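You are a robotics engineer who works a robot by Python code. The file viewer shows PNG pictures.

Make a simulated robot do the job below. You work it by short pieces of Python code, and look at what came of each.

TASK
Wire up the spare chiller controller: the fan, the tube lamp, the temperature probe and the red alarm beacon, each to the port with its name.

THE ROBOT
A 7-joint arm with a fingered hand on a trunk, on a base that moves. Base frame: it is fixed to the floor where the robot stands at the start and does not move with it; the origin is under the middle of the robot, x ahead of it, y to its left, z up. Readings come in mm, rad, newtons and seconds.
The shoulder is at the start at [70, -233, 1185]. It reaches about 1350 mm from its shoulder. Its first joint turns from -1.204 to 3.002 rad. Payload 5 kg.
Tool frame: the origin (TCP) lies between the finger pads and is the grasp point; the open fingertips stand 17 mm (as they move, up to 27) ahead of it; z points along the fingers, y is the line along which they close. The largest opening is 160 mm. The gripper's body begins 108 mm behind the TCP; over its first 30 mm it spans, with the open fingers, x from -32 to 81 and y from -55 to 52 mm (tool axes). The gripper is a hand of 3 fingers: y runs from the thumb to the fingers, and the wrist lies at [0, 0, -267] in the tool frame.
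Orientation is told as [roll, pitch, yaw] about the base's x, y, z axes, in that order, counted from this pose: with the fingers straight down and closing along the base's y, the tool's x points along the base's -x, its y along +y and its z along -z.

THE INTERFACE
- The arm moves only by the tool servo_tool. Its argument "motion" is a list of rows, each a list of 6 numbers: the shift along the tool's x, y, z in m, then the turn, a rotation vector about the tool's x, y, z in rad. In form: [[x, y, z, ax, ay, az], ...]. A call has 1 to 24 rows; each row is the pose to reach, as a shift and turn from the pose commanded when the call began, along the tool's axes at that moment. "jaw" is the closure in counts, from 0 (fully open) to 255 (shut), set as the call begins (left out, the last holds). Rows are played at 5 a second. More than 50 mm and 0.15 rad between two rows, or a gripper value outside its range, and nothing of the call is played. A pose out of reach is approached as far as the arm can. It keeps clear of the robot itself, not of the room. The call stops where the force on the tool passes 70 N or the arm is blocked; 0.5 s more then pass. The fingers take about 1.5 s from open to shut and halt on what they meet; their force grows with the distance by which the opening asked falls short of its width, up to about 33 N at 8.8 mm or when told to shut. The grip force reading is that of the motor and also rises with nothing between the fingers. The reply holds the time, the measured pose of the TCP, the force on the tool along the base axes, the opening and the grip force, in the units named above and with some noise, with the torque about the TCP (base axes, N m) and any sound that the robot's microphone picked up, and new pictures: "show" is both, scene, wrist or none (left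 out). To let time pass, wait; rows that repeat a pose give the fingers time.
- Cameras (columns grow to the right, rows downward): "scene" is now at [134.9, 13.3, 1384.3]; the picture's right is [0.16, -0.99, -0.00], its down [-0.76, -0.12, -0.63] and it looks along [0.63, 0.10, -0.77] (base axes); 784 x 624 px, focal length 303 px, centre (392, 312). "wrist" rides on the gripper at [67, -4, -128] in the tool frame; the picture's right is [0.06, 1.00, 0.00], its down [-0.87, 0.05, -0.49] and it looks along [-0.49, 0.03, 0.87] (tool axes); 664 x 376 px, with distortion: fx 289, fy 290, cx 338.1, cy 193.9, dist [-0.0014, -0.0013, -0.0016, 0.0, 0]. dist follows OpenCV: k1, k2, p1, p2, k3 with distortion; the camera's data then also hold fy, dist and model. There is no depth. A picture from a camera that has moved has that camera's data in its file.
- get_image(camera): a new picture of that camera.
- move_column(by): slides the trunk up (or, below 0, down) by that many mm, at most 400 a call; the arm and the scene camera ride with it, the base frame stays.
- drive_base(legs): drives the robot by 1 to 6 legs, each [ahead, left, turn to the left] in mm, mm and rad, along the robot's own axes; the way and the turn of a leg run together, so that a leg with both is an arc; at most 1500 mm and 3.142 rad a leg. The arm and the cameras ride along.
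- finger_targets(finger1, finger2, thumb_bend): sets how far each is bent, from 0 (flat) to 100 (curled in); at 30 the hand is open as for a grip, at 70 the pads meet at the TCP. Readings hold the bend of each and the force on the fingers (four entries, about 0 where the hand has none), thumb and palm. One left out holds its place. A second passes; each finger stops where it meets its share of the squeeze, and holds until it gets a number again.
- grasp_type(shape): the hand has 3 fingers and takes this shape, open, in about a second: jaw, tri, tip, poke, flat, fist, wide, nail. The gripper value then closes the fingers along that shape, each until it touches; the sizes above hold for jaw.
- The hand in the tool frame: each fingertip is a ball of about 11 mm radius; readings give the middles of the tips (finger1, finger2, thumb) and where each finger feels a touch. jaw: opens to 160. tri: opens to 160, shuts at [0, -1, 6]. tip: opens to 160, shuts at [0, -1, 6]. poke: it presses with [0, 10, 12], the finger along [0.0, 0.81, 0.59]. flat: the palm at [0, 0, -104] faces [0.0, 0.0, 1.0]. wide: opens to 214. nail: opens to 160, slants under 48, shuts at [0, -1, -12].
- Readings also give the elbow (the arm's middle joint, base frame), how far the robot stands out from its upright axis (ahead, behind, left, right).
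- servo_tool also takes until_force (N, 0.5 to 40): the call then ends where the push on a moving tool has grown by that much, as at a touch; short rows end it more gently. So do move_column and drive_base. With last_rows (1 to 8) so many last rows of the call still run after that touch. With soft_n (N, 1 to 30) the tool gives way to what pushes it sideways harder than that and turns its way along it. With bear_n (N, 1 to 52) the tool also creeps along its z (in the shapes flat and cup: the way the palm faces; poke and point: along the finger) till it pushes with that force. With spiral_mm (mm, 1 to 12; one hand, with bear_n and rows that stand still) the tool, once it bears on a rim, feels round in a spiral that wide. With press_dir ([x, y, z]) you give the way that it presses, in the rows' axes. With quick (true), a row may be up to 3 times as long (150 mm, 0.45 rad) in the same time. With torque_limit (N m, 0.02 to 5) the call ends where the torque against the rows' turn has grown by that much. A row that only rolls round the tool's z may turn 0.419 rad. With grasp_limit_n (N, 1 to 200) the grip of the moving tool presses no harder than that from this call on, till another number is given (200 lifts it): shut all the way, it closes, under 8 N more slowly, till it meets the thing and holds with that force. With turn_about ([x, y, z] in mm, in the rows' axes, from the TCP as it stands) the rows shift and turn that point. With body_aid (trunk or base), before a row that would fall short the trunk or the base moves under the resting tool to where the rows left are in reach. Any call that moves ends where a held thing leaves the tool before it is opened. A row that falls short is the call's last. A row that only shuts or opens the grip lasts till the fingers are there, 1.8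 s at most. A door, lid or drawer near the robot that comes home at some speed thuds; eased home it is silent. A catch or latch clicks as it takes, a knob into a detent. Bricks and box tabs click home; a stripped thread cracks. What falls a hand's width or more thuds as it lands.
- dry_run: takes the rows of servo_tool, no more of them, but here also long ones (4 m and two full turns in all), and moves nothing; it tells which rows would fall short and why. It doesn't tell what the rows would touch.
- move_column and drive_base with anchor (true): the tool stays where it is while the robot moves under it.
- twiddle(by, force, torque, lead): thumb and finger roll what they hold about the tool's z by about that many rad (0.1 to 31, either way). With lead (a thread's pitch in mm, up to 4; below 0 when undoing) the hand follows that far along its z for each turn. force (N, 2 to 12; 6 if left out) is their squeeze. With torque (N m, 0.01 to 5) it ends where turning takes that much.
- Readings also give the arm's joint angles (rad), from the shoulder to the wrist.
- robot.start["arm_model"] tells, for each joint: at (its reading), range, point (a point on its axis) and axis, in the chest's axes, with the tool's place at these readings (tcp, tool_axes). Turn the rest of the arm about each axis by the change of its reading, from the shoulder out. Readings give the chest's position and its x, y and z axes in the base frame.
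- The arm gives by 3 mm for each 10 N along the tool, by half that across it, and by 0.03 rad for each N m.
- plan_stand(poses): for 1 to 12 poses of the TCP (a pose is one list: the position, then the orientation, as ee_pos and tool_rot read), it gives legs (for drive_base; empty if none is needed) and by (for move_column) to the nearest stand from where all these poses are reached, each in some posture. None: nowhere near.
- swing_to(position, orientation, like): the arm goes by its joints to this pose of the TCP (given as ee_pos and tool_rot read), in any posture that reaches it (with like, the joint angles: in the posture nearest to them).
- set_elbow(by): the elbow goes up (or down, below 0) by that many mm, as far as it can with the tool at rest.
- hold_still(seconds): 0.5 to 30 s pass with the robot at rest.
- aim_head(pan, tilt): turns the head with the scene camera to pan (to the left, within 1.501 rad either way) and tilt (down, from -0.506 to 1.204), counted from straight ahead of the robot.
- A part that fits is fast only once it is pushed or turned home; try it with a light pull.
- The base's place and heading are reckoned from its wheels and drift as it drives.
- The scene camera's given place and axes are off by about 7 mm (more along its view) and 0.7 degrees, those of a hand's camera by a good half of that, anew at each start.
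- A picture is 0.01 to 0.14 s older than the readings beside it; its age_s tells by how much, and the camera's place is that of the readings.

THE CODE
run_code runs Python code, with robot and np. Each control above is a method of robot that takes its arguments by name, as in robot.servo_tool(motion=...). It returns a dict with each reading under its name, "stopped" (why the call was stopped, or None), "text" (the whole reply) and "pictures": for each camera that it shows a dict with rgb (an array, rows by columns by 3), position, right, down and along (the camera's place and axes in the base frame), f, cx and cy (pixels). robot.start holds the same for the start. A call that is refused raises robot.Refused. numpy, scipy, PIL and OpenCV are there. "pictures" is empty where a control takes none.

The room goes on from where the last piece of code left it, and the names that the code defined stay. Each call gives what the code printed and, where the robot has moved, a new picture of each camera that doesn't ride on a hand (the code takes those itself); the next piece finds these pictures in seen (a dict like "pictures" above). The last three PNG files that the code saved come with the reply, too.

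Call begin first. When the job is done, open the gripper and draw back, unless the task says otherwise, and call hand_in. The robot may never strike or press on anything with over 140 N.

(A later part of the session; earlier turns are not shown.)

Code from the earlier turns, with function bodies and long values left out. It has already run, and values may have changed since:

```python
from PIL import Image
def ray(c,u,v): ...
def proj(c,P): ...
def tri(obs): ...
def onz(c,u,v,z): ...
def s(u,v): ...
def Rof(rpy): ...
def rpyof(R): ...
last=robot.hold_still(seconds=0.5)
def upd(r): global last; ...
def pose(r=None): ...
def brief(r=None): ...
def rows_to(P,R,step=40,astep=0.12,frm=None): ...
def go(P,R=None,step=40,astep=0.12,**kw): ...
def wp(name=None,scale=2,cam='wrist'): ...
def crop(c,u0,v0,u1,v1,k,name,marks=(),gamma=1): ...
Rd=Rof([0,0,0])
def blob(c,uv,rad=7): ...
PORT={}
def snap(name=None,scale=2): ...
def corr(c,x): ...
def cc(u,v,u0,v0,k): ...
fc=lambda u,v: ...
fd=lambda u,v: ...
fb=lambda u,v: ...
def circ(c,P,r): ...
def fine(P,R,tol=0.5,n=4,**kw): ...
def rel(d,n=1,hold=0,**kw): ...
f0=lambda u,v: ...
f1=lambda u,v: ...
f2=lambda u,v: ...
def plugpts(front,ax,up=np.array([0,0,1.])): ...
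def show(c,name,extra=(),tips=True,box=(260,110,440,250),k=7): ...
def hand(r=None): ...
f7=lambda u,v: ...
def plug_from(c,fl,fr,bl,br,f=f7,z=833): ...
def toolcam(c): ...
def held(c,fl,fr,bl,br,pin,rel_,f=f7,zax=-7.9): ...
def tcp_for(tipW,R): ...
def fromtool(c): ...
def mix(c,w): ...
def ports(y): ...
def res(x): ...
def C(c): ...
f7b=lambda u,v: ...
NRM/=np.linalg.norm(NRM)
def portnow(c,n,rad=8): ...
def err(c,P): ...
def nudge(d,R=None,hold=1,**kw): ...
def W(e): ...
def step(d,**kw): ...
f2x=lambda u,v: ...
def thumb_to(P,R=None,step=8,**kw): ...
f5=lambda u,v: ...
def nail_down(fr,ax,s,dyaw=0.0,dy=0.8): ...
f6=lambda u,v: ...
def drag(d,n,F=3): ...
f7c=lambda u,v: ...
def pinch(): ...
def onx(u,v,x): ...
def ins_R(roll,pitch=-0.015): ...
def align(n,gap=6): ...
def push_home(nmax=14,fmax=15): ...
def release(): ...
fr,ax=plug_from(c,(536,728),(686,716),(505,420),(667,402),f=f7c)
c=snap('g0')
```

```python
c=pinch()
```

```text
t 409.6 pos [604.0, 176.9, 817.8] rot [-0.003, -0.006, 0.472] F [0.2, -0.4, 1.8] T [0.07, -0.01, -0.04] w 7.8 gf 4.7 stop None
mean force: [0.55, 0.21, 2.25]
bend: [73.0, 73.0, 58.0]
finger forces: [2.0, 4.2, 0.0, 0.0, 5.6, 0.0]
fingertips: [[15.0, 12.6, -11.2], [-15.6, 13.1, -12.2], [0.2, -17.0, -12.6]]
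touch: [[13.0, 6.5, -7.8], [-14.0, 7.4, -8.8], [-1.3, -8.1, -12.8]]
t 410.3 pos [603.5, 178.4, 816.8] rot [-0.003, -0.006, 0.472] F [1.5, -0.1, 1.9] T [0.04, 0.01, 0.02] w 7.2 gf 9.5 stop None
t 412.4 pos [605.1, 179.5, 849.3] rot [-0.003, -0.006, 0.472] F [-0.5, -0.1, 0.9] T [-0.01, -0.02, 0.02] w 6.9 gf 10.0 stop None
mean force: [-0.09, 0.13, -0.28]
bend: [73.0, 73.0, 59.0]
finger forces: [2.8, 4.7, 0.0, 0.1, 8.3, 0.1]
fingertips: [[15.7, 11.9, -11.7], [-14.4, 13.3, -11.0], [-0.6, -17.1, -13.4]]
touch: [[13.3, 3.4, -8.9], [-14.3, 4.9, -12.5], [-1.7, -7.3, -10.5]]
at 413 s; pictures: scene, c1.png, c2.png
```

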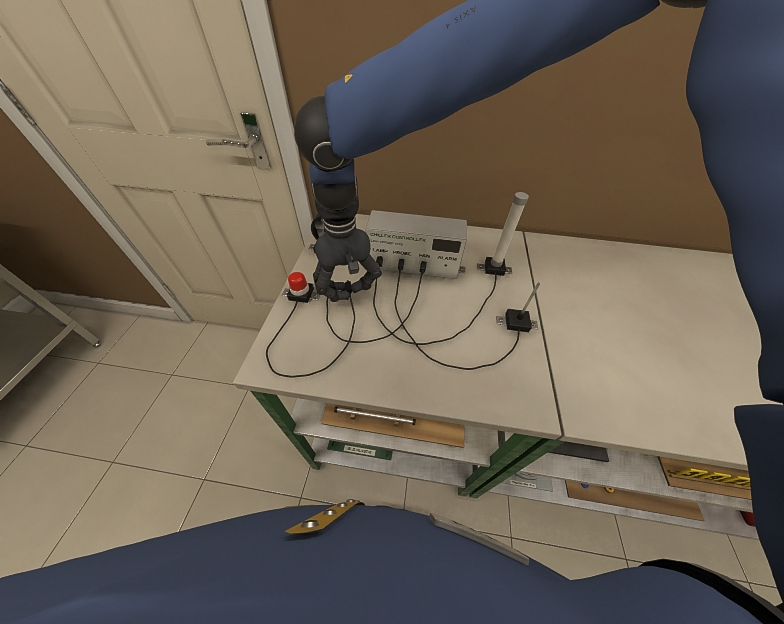

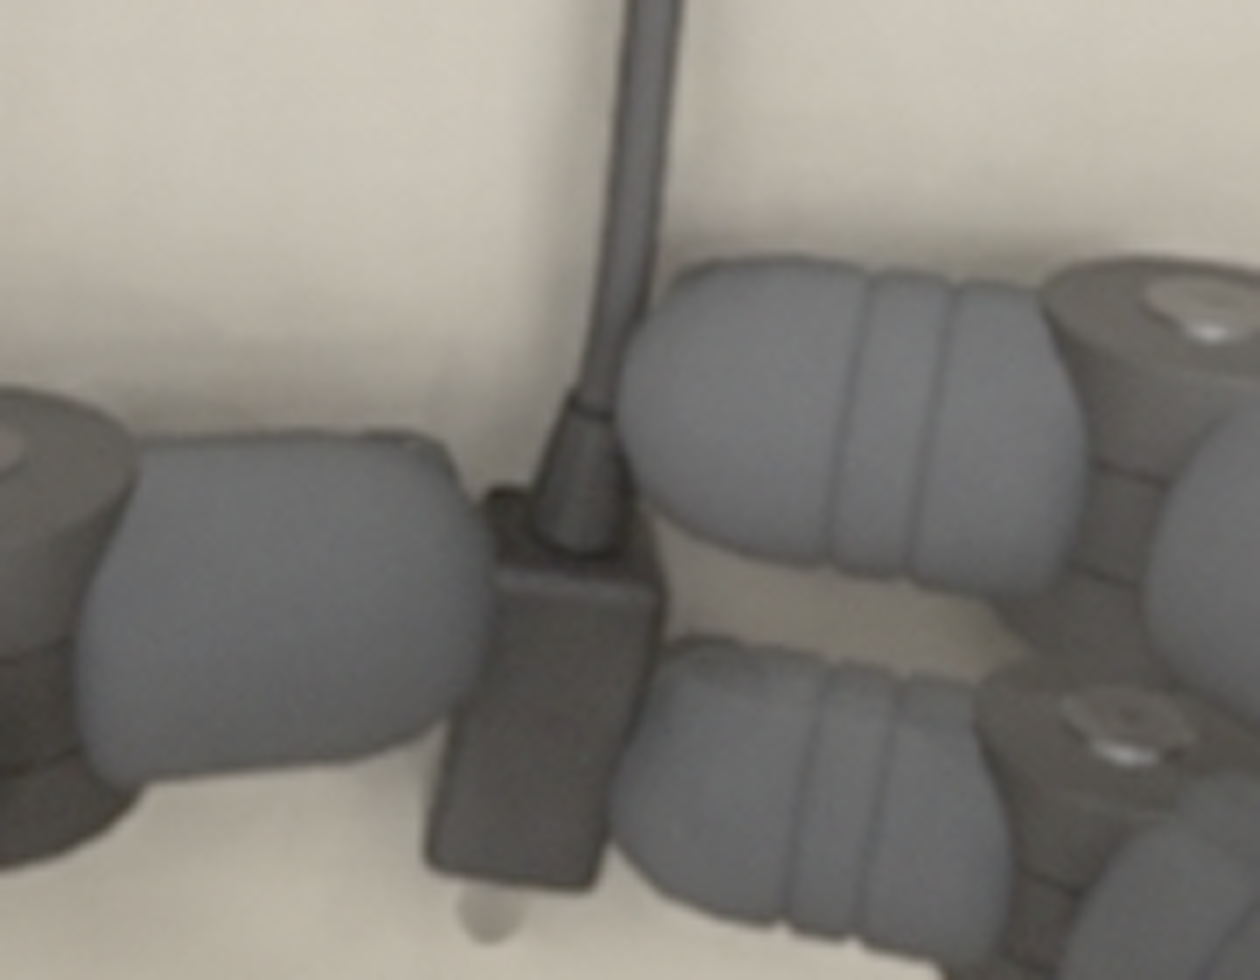

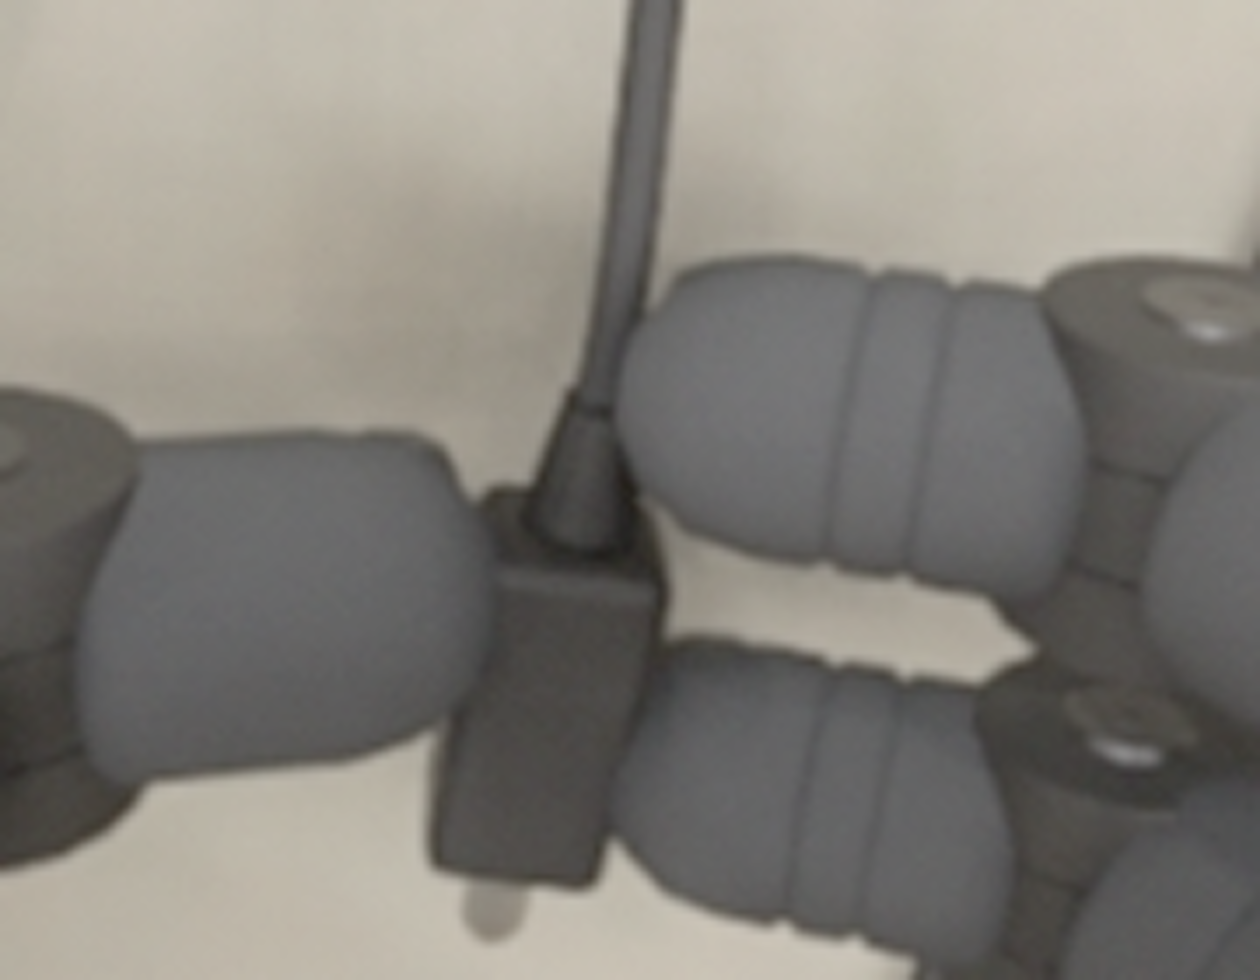

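```python
tipT,axT=held(c,(427,872),(601,892),(488,566),(667,580),(493,911),(592,395))
CUR='ALARM';Ri=ins_R(0.23);print(Ri@axT)
print(robot.dry_run(motion=rows_to(tcp_for(PORT[CUR]+10*NRM,Ri),Ri))['text'])
rel([-10,0,32],n=3)
go([590,60,881],Rof([0,0,0.1]),step=12,astep=0.08)
go([605,-38,878],Ri,step=12,astep=0.08)
c=snap('g0');hand()
```

```text
front [-22.77  -3.6  -14.4 ] L 26.104277693119545 W 12.834925475913044 yaw -6.757611663548754 -6.3765034395869105 pinball [-30.67  -4.97  -7.9 ] rel [13.2  -0.07 -7.9 ] 44.15035370318336
[ 1.   -0.02  0.01]
every row is in reach
fingertips at the last pose, as now bent (base frame): [[681.0, -33.0, 869.0], [711.0, -29.0, 870.0], [699.0, -60.0, 864.0]]
t 413.9 pos [593.6, 177.9, 880.8] rot [-0.003, -0.006, 0.472] F [-0.2, -0.6, -0.3] T [-0.02, 0.02, -0.03] w 6.9 gf 9.8 stop None
t 416.4 pos [590.3, 60.0, 879.4] rot [0.0, 0.01, 0.099] F [0.3, 0.0, -0.2] T [-0.03, 0.0, 0.01] w 6.9 gf 10.6 stop None
t 418.6 pos [605.8, -37.3, 880.4] rot [0.227, -0.049, 0.098] F [-0.8, 0.3, -0.3] T [0.04, 0.01, -0.02] w 6.9 gf 10.1 stop None
mean force: [0.01, -0.04, -0.05]
bend: [73.0, 73.0, 59.0]
finger forces: [2.8, 4.7, 0.0, 0.1, 8.5, 0.0]
fingertips: [[15.7, 11.9, -11.7], [-15.2, 14.5, -11.6], [-0.6, -17.1, -13.4]]
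touch: [[13.0, 3.6, -8.8], [-14.1, 3.9, -11.8], [-2.5, -6.7, -10.7]]
at 419 s; pictures: scene, g0.png
```

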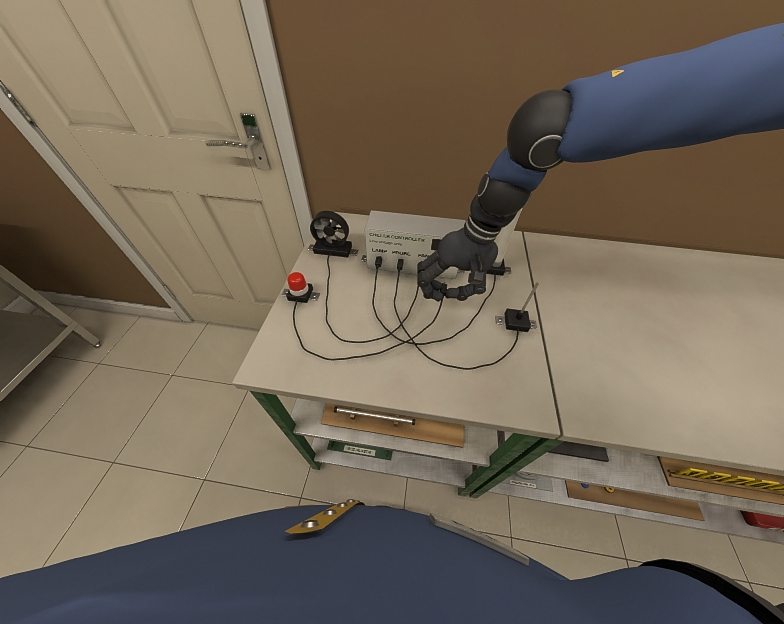

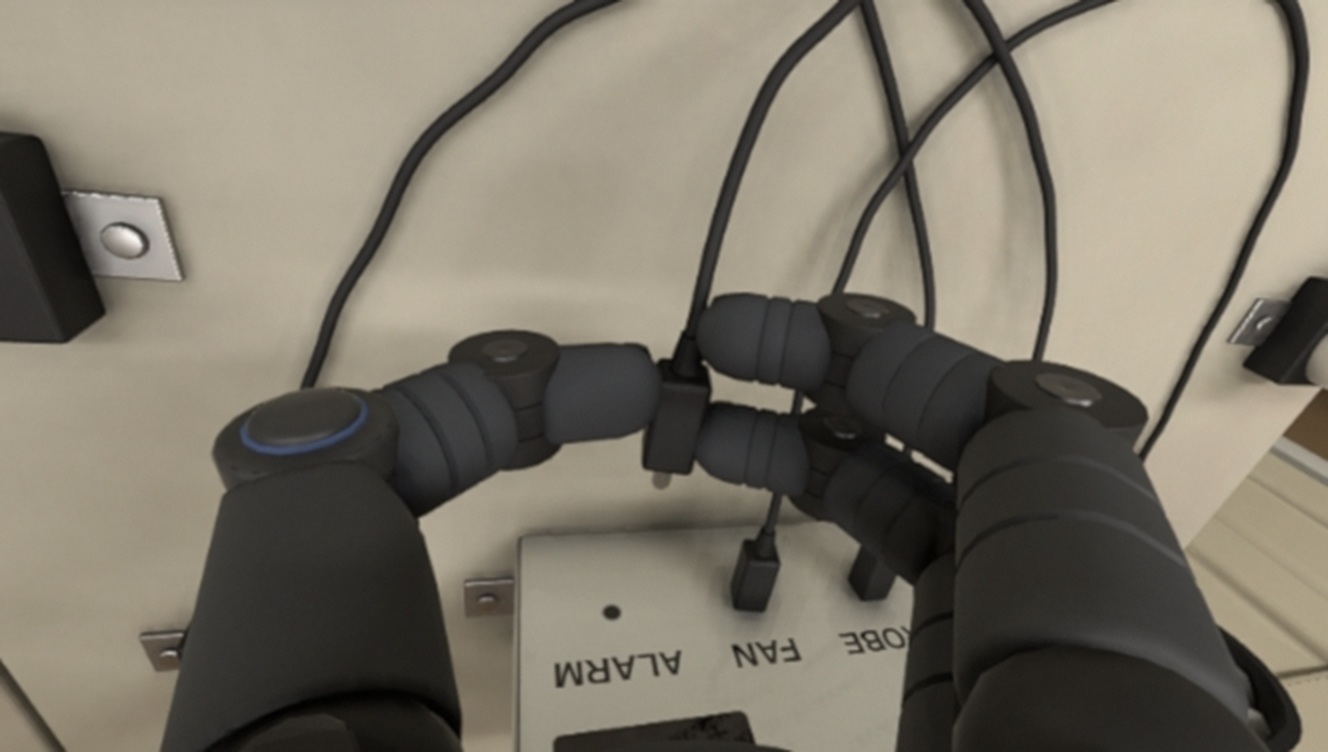

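```python
go(tcp_for(PORT[CUR]-25*NRM+[0,0,3],Ri),Ri,step=12)
go(tcp_for(PORT[CUR]-12*NRM,Ri),Ri,step=7)
c=align(CUR);hand()
show(c,'c0',[c['p']+c['R']@tipT],tips=False,box=(260,150,440,290))
rel(10*NRM,n=10,until_force=3); hand()
c=snap();hand();print(err(c,PORT[CUR]))
show(c,'c1',[c['p']+c['R']@tipT],tips=False,box=(260,150,440,290))
```

```text
t 420.7 pos [661.6, -38.6, 858.3] rot [0.228, -0.041, 0.093] F [-0.1, 0.6, -0.3] T [0.01, -0.03, -0.01] w 6.9 gf 10.4 stop None
t 421.7 pos [677.8, -39.5, 856.9] rot [0.226, -0.041, 0.093] F [-0.1, -0.3, -0.1] T [0.03, -0.01, 0.0] w 6.9 gf 10.1 stop None
[721.5  -44.62 864.51] [-10.57   1.05  -0.04] [677.8, -39.5, 856.6] [0.227, -0.041, 0.09]
[721.51 -43.69 864.9 ] [-5.65  1.02 -1.33] [682.7, -38.7, 855.8] [0.227, -0.038, 0.091]
[721.51 -44.01 865.16] [-5.53  0.15 -0.9 ] [682.8, -39.9, 856.5] [0.227, -0.038, 0.091]
[721.5  -44.59 864.99] [-5.82  0.03 -0.12] [682.5, -40.6, 857.1] [0.227, -0.038, 0.091]
mean force: [0.1, 0.15, 0.11]
bend: [73.0, 73.0, 59.0]
finger forces: [2.6, 4.7, 0.1, 0.0, 8.4, 0.0]
fingertips: [[15.7, 11.9, -11.7], [-15.2, 14.5, -11.6], [-0.6, -17.1, -13.4]]
touch: [[13.3, 4.3, -8.8], [-14.0, 5.0, -11.9], [-2.5, -7.6, -11.3]]
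t 427.7 pos [690.5, -39.3, 856.6] rot [0.227, -0.038, 0.091] F [-0.6, -0.8, -1.0] T [0.0, 0.0, -0.01] w 6.5 gf 9.8 stop None
bend: [74.0, 73.0, 59.0]
finger forces: [2.7, 4.2, 0.1, 0.0, 8.2, 0.1]
fingertips: [[15.7, 11.9, -11.7], [-15.2, 14.5, -11.6], [-0.6, -17.1, -13.4]]
touch: [[13.6, 3.6, -9.0], [-13.9, 4.7, -12.2], [-1.9, -7.4, -10.5]]
mean force: [-1.74, -0.5, -0.32]
bend: [74.0, 73.0, 59.0]
finger forces: [2.6, 4.2, 0.0, 0.0, 8.6, 0.1]
fingertips: [[15.7, 11.9, -11.7], [-15.2, 14.5, -11.6], [-0.6, -17.1, -13.4]]
touch: [[12.9, 3.2, -9.0], [-13.5, 4.6, -11.6], [-2.3, -6.5, -10.8]]
[ 2.65 -0.82  0.93]
at 428 s; pictures: scene, c0.png, c1.png
```

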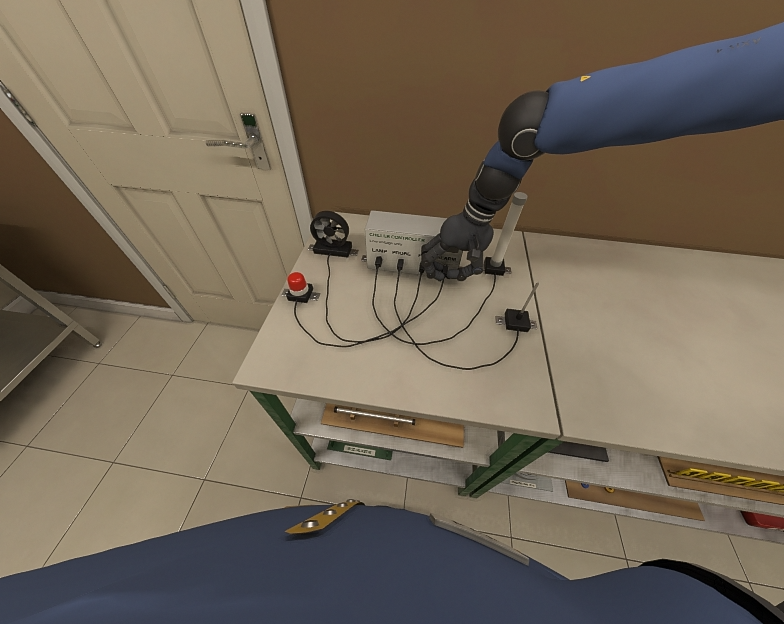

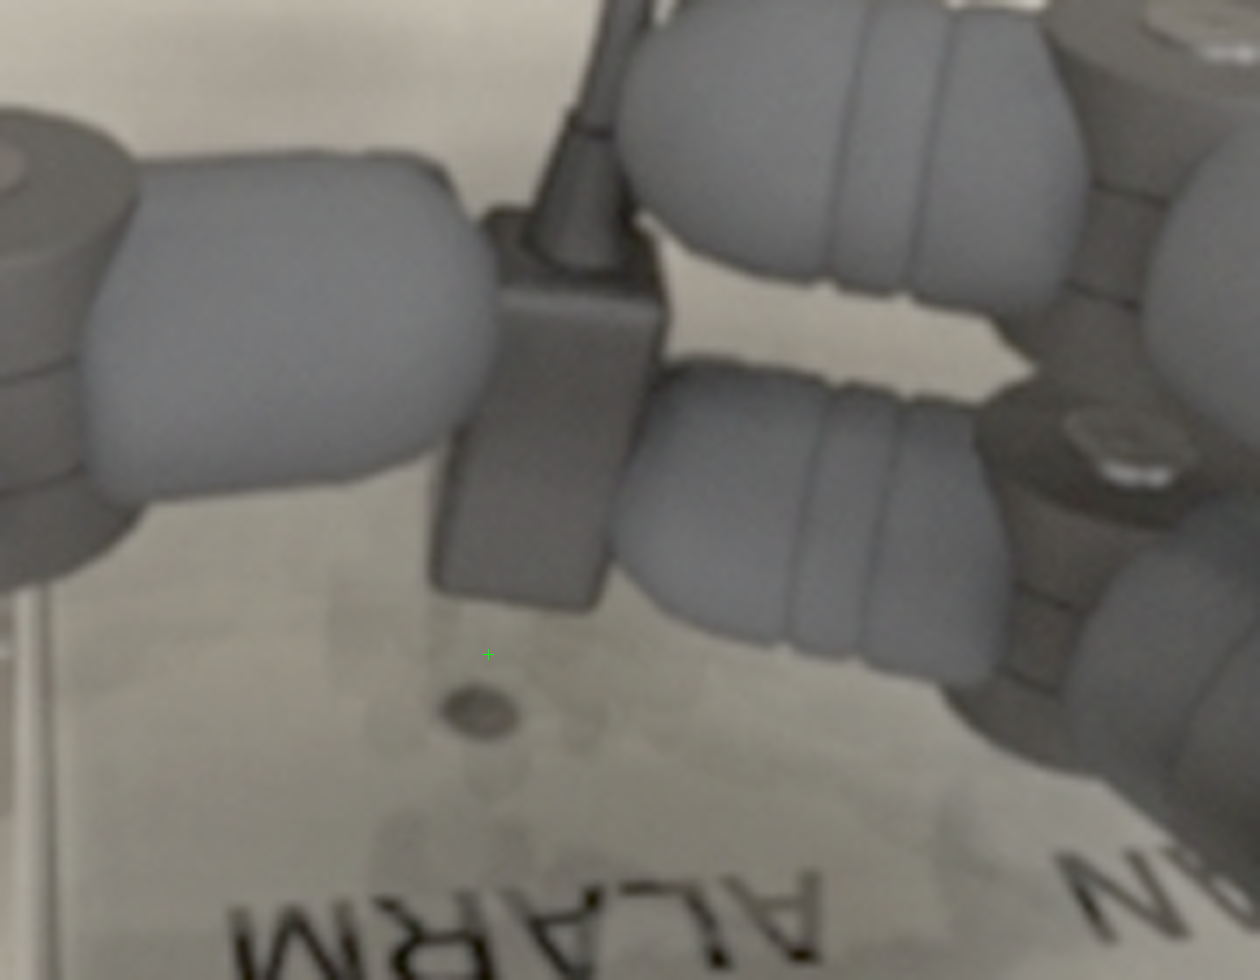

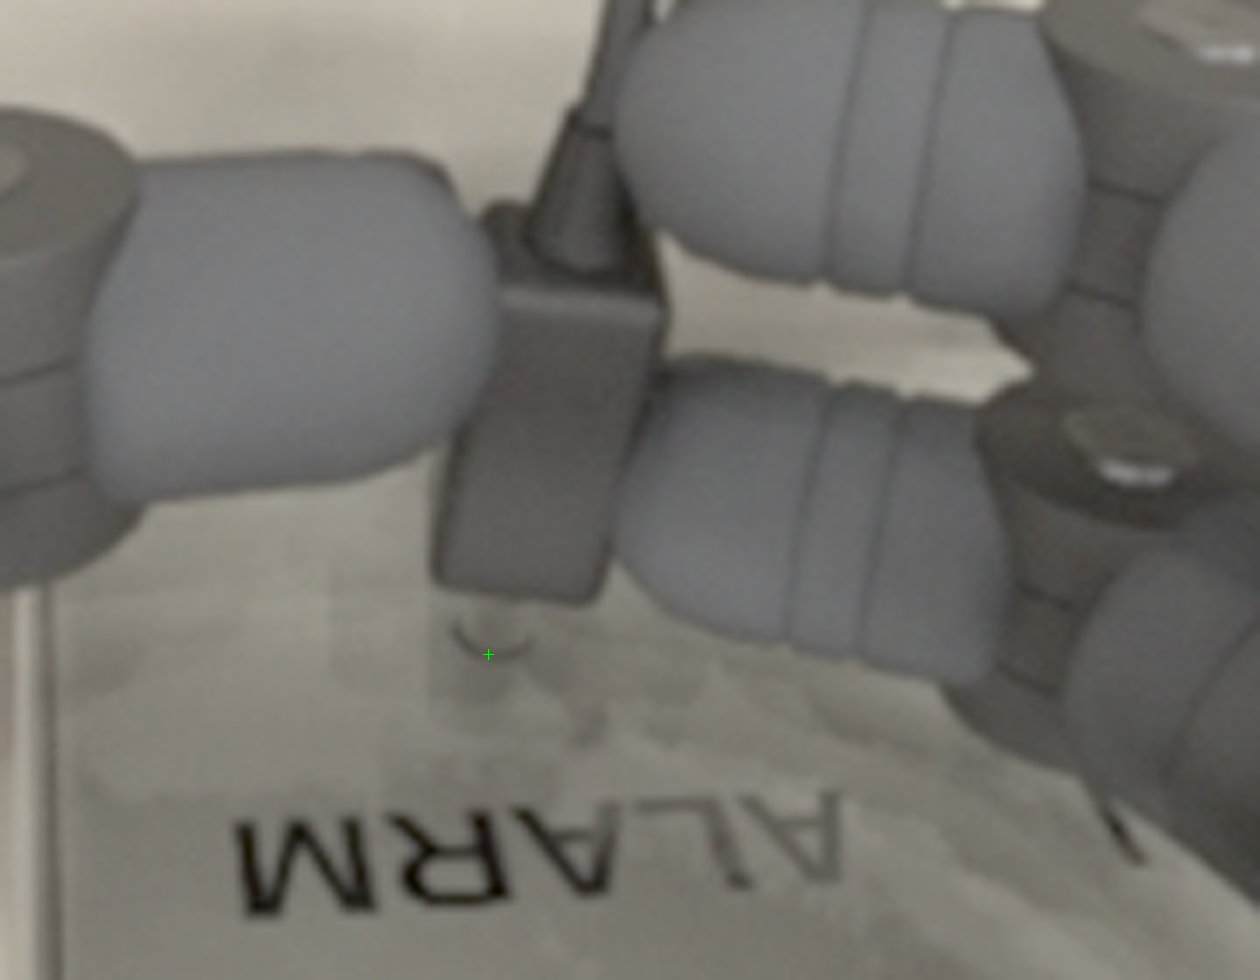

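```python
push_home(nmax=16)
```

```text
depth 2.9 lat -1.5 z 1.5 F [-2.15 -0.19 -0.73] T [0.02, -0.02, -0.01] ff [5.6, 8.4, 0.0, 0.0, 16.2, 0.0] 5.6  []
depth 4.1 lat -1.8 z 0.7 F [-3.86  0.5  -0.06] T [0.01, -0.02, -0.04] ff [5.6, 8.6, 0.0, 0.0, 16.3, 0.0] 5.1  []
depth 3.4 lat -1.2 z 0.8 F [-4.49 -1.13 -1.59] T [0.03, 0.0, -0.06] ff [5.5, 8.4, 0.1, 0.0, 16.4, 0.0] 5.1  []
depth 3.8 lat -1.0 z 0.4 F [-5.75 -0.47 -0.25] T [0.0, -0.02, -0.09] ff [5.6, 8.5, 0.0, 0.1, 16.6, 0.0] 5.1  []
depth 6.2 lat -2.1 z -0.2 F [-7.11 -0.96  0.09] T [0.02, -0.07, -0.11] ff [5.5, 8.5, 0.1, 0.1, 17.1, 0.0] 5.1  []
depth 6.7 lat -2.5 z 0.1 F [-8.91 -0.41 -0.53] T [0.0, -0.02, -0.08] ff [5.7, 9.0, 0.0, 0.0, 16.5, 0.1] 4.9  []
depth 6.5 lat -1.1 z -0.1 F [-10.16   0.15  -0.11] T [0.03, -0.1, -0.01] ff [5.6, 9.6, 0.0, 0.0, 16.2, 0.1] 4.9  []
depth 9.1 lat -2.2 z 0.5 F [-8.41  0.04  0.03] T [0.01, -0.07, -0.03] ff [5.8, 9.3, 0.0, 0.0, 16.2, 0.1] 4.8  []
depth 9.6 lat -1.9 z 0.3 F [-8.02 -0.93  0.63] T [-0.01, -0.11, -0.03] ff [5.9, 9.0, 0.0, 0.0, 17.0, 0.1] 4.9  []
depth 9.8 lat -1.8 z 1.6 F [-8.13 -0.07 -0.09] T [0.0, -0.02, -0.04] ff [5.9, 9.1, 0.1, 0.0, 16.5, 0.0] 4.8  ['heard: snap']
depth 9.9 lat -1.8 z 1.5 F [-9.9  -1.28  1.08] T [-0.01, -0.07, -0.02] ff [5.8, 9.1, 0.1, 0.0, 17.4, 0.0] 4.8  []
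depth 10.1 lat -2.0 z 1.4 F [-13.43  -0.58   1.47] T [0.01, -0.08, -0.04] ff [6.2, 9.7, 0.0, 0.1, 16.7, 0.0] 4.8  []
depth 11.3 lat -2.6 z 0.0 F [-17.04   0.12   1.8 ] T [0.0, -0.16, -0.06] ff [6.8, 10.0, 0.0, 0.1, 16.9, 0.0] 4.9  []
mean force: [-16.75, -0.15, 2.35]
bend: [74.0, 73.0, 59.0]
finger forces: [6.9, 10.0, 0.0, 0.0, 16.9, 0.1]
fingertips: [[14.8, 10.4, -12.8], [-15.2, 12.8, -11.2], [0.0, -16.5, -12.4]]
touch: [[14.0, 4.1, -8.6], [-14.5, 5.8, -11.1], [-2.2, -6.6, -10.6]]
snapped True
at 438 s; pictures: scene, c1.png
```

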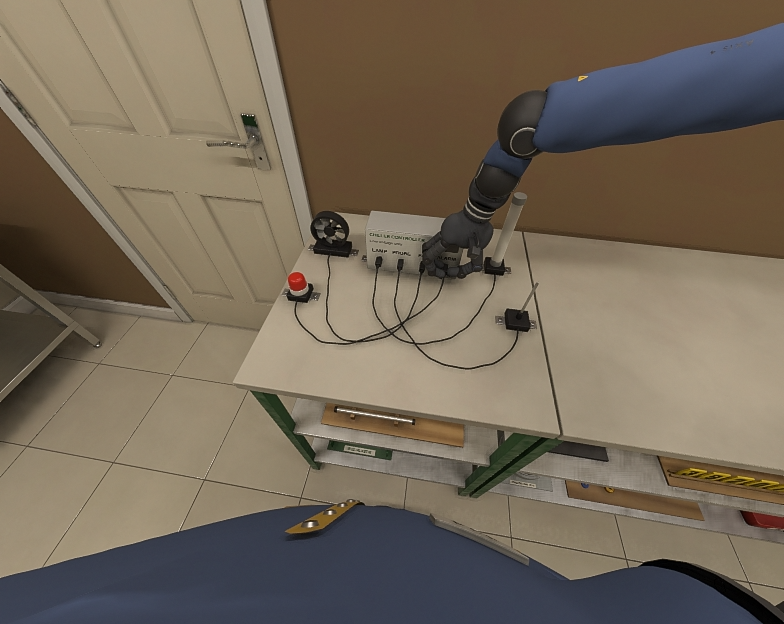

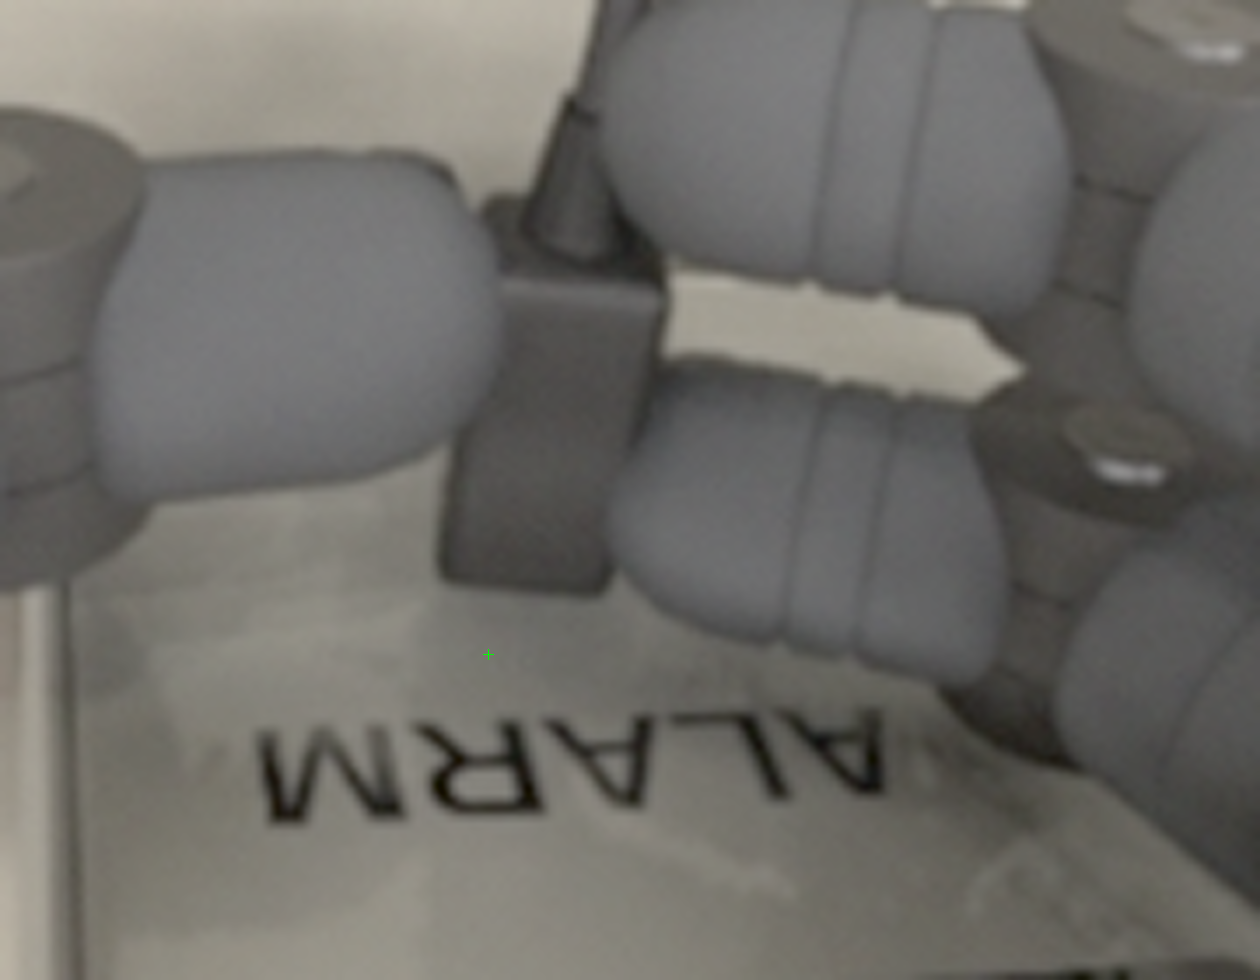

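```python
release()
go([660,0,990],Rd,step=25); go([783,42,985],Rd)
c=snap('g0');u,v=proj(C(c),(PORT['PROBE']+PORT['FAN'])/2).astype(int);print(u,v,C(c)['position'])
crop(c,u-140,0,u+140,90,5,'c1',gamma=.7)
go([660,42,990],Rd); go([560,42,1010],Rd,jaw=0)
c=snap('g1')
```

```text
depth 11.1 lat -2.6 z 0.1 F [-12.31   1.07   1.66] T [-0.02, -0.11, -0.01] ff [6.8, 10.0, 0.1, 0.0, 16.3, 0.0] 4.9  []
depth 11.1 lat -2.6 z 0.2 F [-11.11  -0.76   1.67] T [0.02, -0.11, -0.01] ff [6.5, 9.5, 0.0, 0.0, 17.5, 0.0] 4.9  []
depth 11.0 lat -2.5 z 0.2 F [-7.43 -1.15  1.17] T [-0.01, -0.04, 0.01] ff [6.3, 9.3, 0.0, 0.0, 17.7, 0.1] 4.9  []
depth 10.8 lat -2.5 z 0.2 F [-4.68 -1.38  1.35] T [-0.02, -0.04, -0.04] ff [6.1, 9.3, 0.0, 0.0, 17.1, 0.0] 4.9  []
depth 10.9 lat -2.2 z 1.3 F [-0.8   0.08  0.44] T [-0.01, -0.01, 0.04] ff [5.9, 9.5, 0.0, 0.0, 16.7, 0.1] 4.9  []
depth 10.7 lat -2.2 z 1.2 F [3.06 0.64 0.09] T [0.0, 0.03, 0.0] ff [5.5, 9.7, 0.0, 0.1, 16.3, 0.1] 4.9  []
depth 10.7 lat -2.2 z 1.1 F [1.24 0.69 0.23] T [0.02, 0.0, 0.01] ff [5.5, 9.9, 0.0, 0.0, 16.4, 0.0] 4.9  []
depth 10.6 lat -2.2 z 1.4 F [1.37 0.66 0.98] T [0.01, 0.02, 0.03] ff [2.4, 5.3, 0.0, 0.1, 7.3, 0.1] 5.1  []
t 445.3 pos [698.7, -40.9, 857.1] rot [0.229, -0.038, 0.09] F [-0.1, -0.8, -0.2] T [0.01, 0.05, 0.03] w 19.2 gf 0.1 stop None
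mean force: [0.15, 0.17, 0.27]
bend: [70.0, 71.0, 56.0]
finger forces: [0.0, 0.1, 0.0, 0.0, 0.0, 0.0]
fingertips: [[15.5, 20.0, -11.6], [-15.5, 20.5, -12.4], [-0.1, -21.8, -13.1]]
t 446.0 pos [694.7, -42.0, 861.0] rot [0.229, -0.039, 0.09] F [0.8, 0.1, 0.6] T [0.01, -0.05, -0.03] w 19.2 gf 0.1 stop None
t 447.3 pos [687.3, -49.1, 894.1] rot [0.23, -0.041, 0.09] F [0.1, -0.9, -0.7] T [-0.01, -0.05, -0.03] w 19.2 gf 0.1 stop None
t 448.8 pos [661.1, -0.3, 990.5] rot [0.002, 0.006, -0.004] F [-0.2, -0.5, 0.1] T [-0.01, 0.0, -0.01] w 19.2 gf 0.0 stop None
t 450.2 pos [783.3, 41.2, 987.1] rot [-0.002, 0.001, 0.006] F [-0.6, 0.1, -0.3] T [0.02, -0.05, -0.04] w 19.2 gf 0.0 stop None
342 41 [ 715.02   36.65 1120.72]
t 452.0 pos [659.1, 41.3, 986.4] rot [-0.003, -0.004, 0.0] F [-0.2, -0.3, -0.1] T [0.0, -0.03, 0.01] w 19.2 gf 0.1 stop None
t 453.0 pos [560.5, 41.7, 1009.9] rot [-0.003, -0.004, 0.0] F [0.9, -0.6, -0.2] T [0.0, -0.01, 0.03] w 131.7 gf 0.1 stop None
at 454 s; pictures: scene, g0.png, c1.png, g1.png
```

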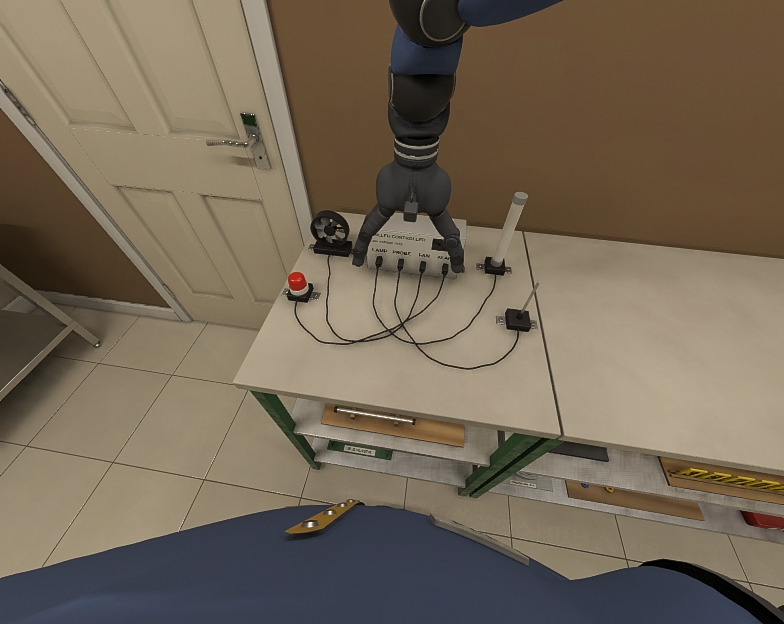

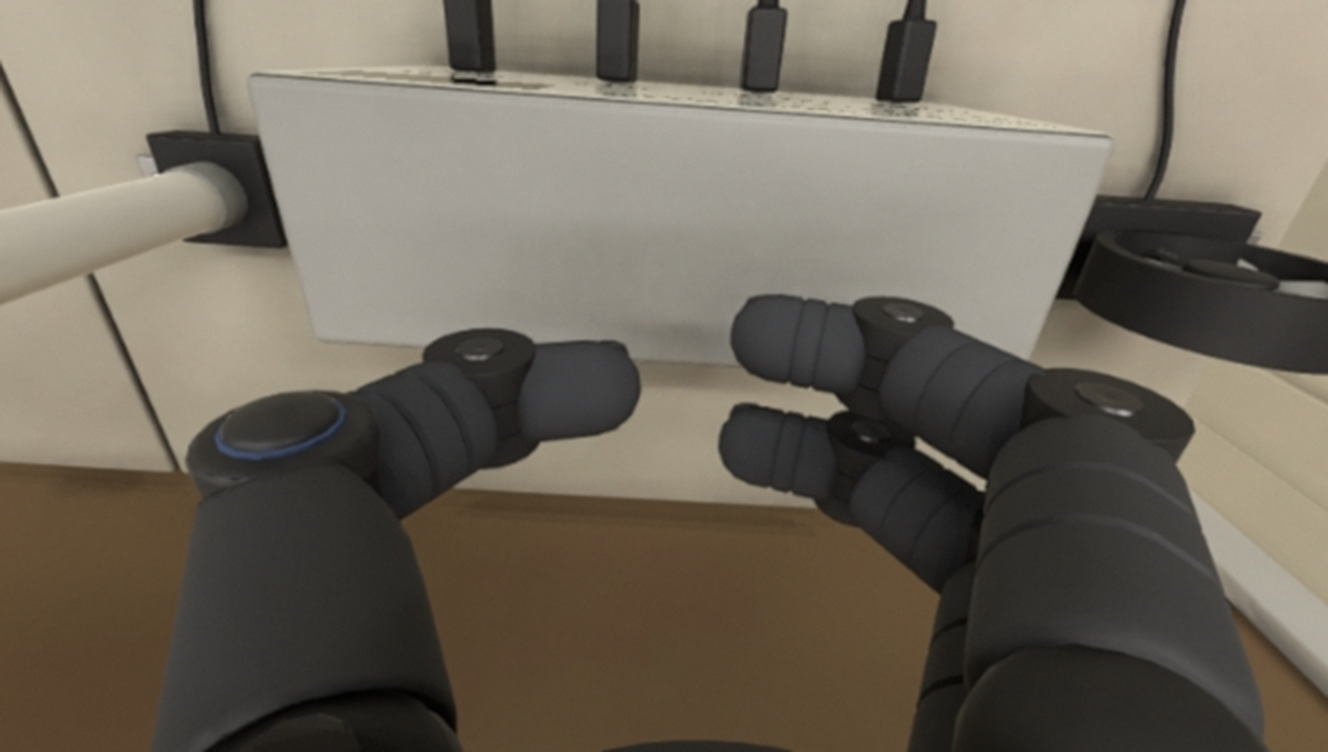

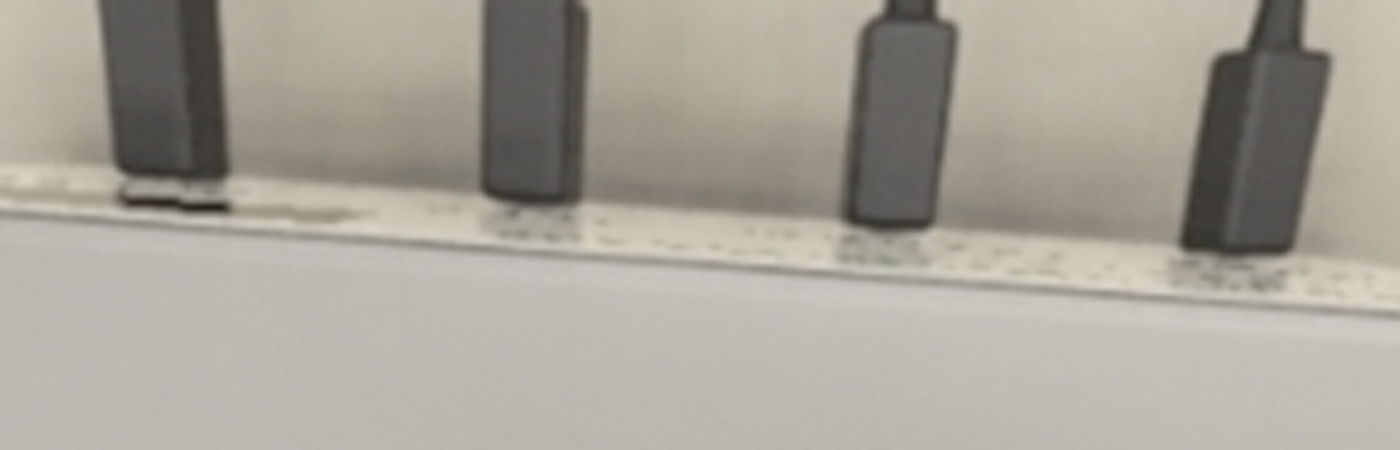

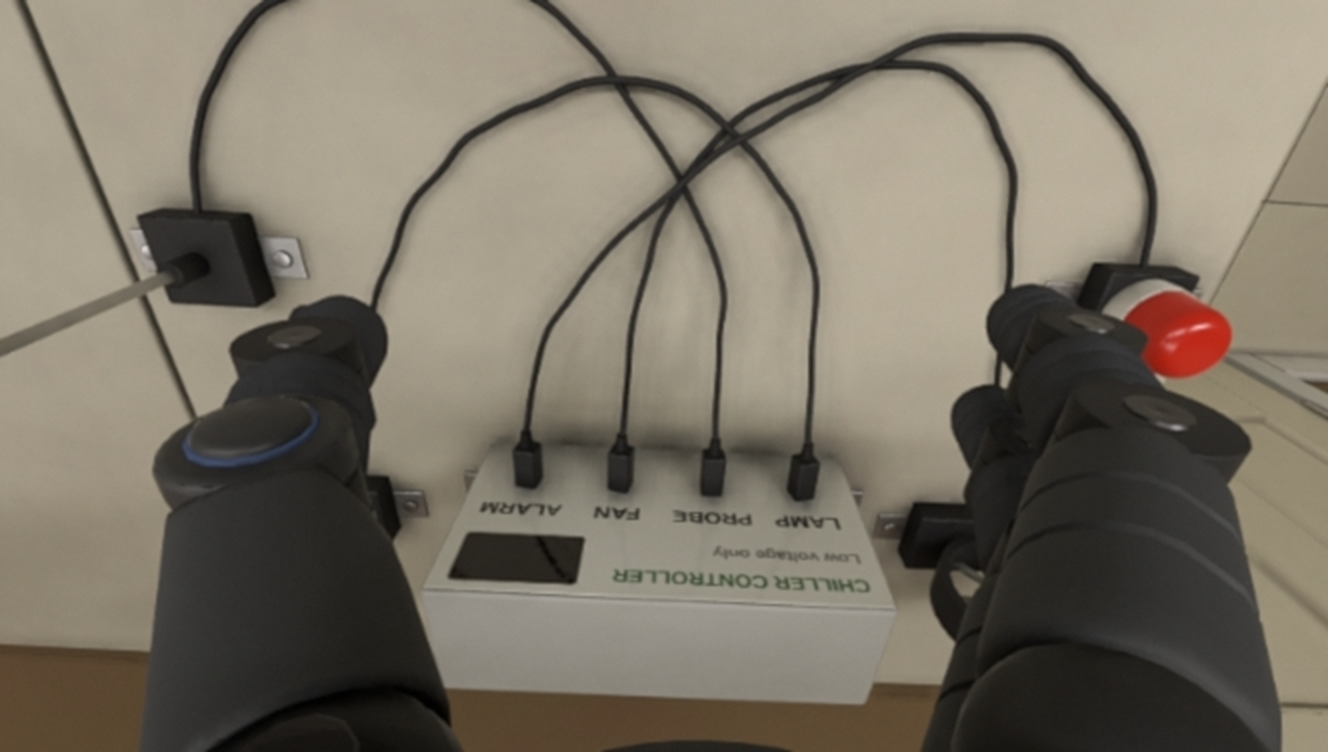

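```python
go([450,60,1130],Rd)
upd(robot.grasp_type(shape='jaw'))
go([340,330,1180],Rd)
upd(robot.hold_still(seconds=3)); print(last['text'][:400])
s1=wp(cam='scene')
Image.fromarray(s1['rgb'][180:430,230:570]).resize((1360,1000),Image.LANCZOS).save('a.png')
```

```text
t 454.9 pos [448.7, 61.9, 1130.7] rot [0.003, -0.002, -0.001] F [-0.5, 0.3, 0.2] T [-0.02, -0.03, 0.01] w 158.6 gf 0.2 stop None
t 458.0 pos [340.5, 329.7, 1179.6] rot [-0.002, 0.004, -0.003] F [0.8, -0.7, 0.1] T [0.04, 0.02, 0.02] w 158.6 gf 0.1 stop None
time_s: 461.0
ee_pos: [342.0, 329.5, 1181.5]
tool_rot: [0.0, 0.004, -0.001]
wrist_force: [-0.6, 0.2, 0.5]
mean force: [0.09, 0.15, 0.11]
torque: [-0.02, 0.01, 0.0]
grip_width: 158.6
gripper_force: 0.0
shape: jaw
bend: [30.0, 30.0, 30.0]
finger forces: [0.1, 0.0, 0.0, 0.1, 0.1, 0.0]
fingertips: [[15.4, 92.1, 6.1], [-14.7, 90.4, 6.1], [0.3, -91.8, 5.9]]
joint angles: [2.47, -0.157, -1.487, 1.876, -1
at 461 s; pictures: scene, a.png
```

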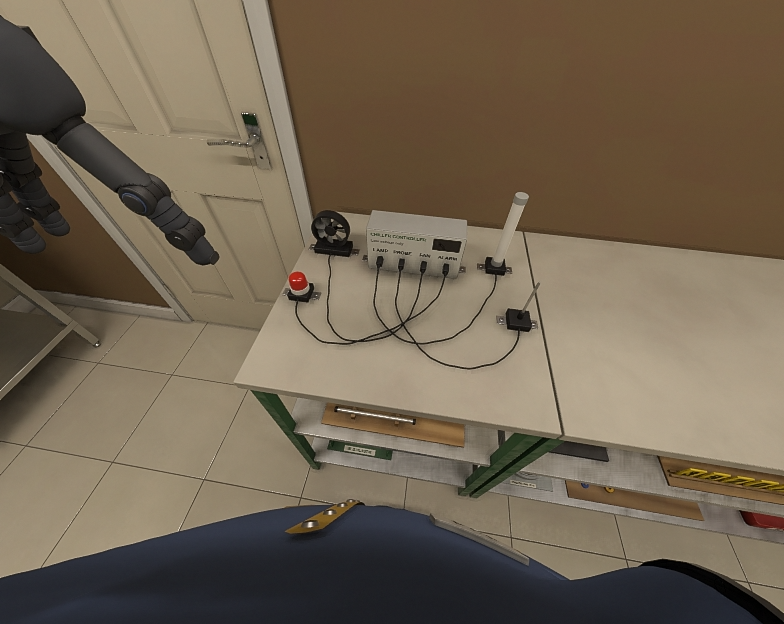

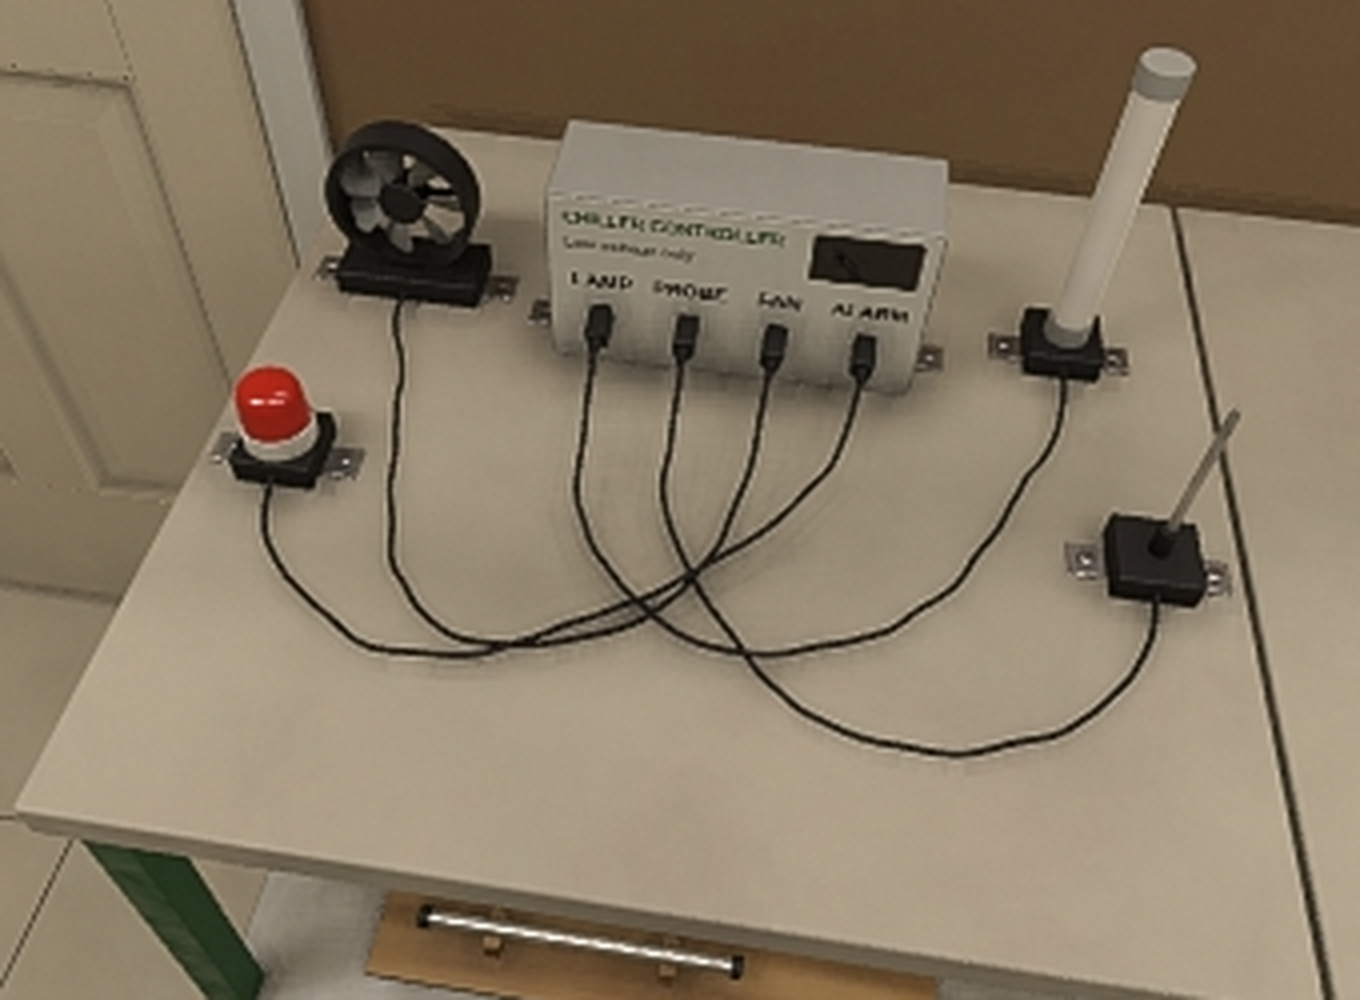

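Request:
hand_in()

```text
Handed in.
```

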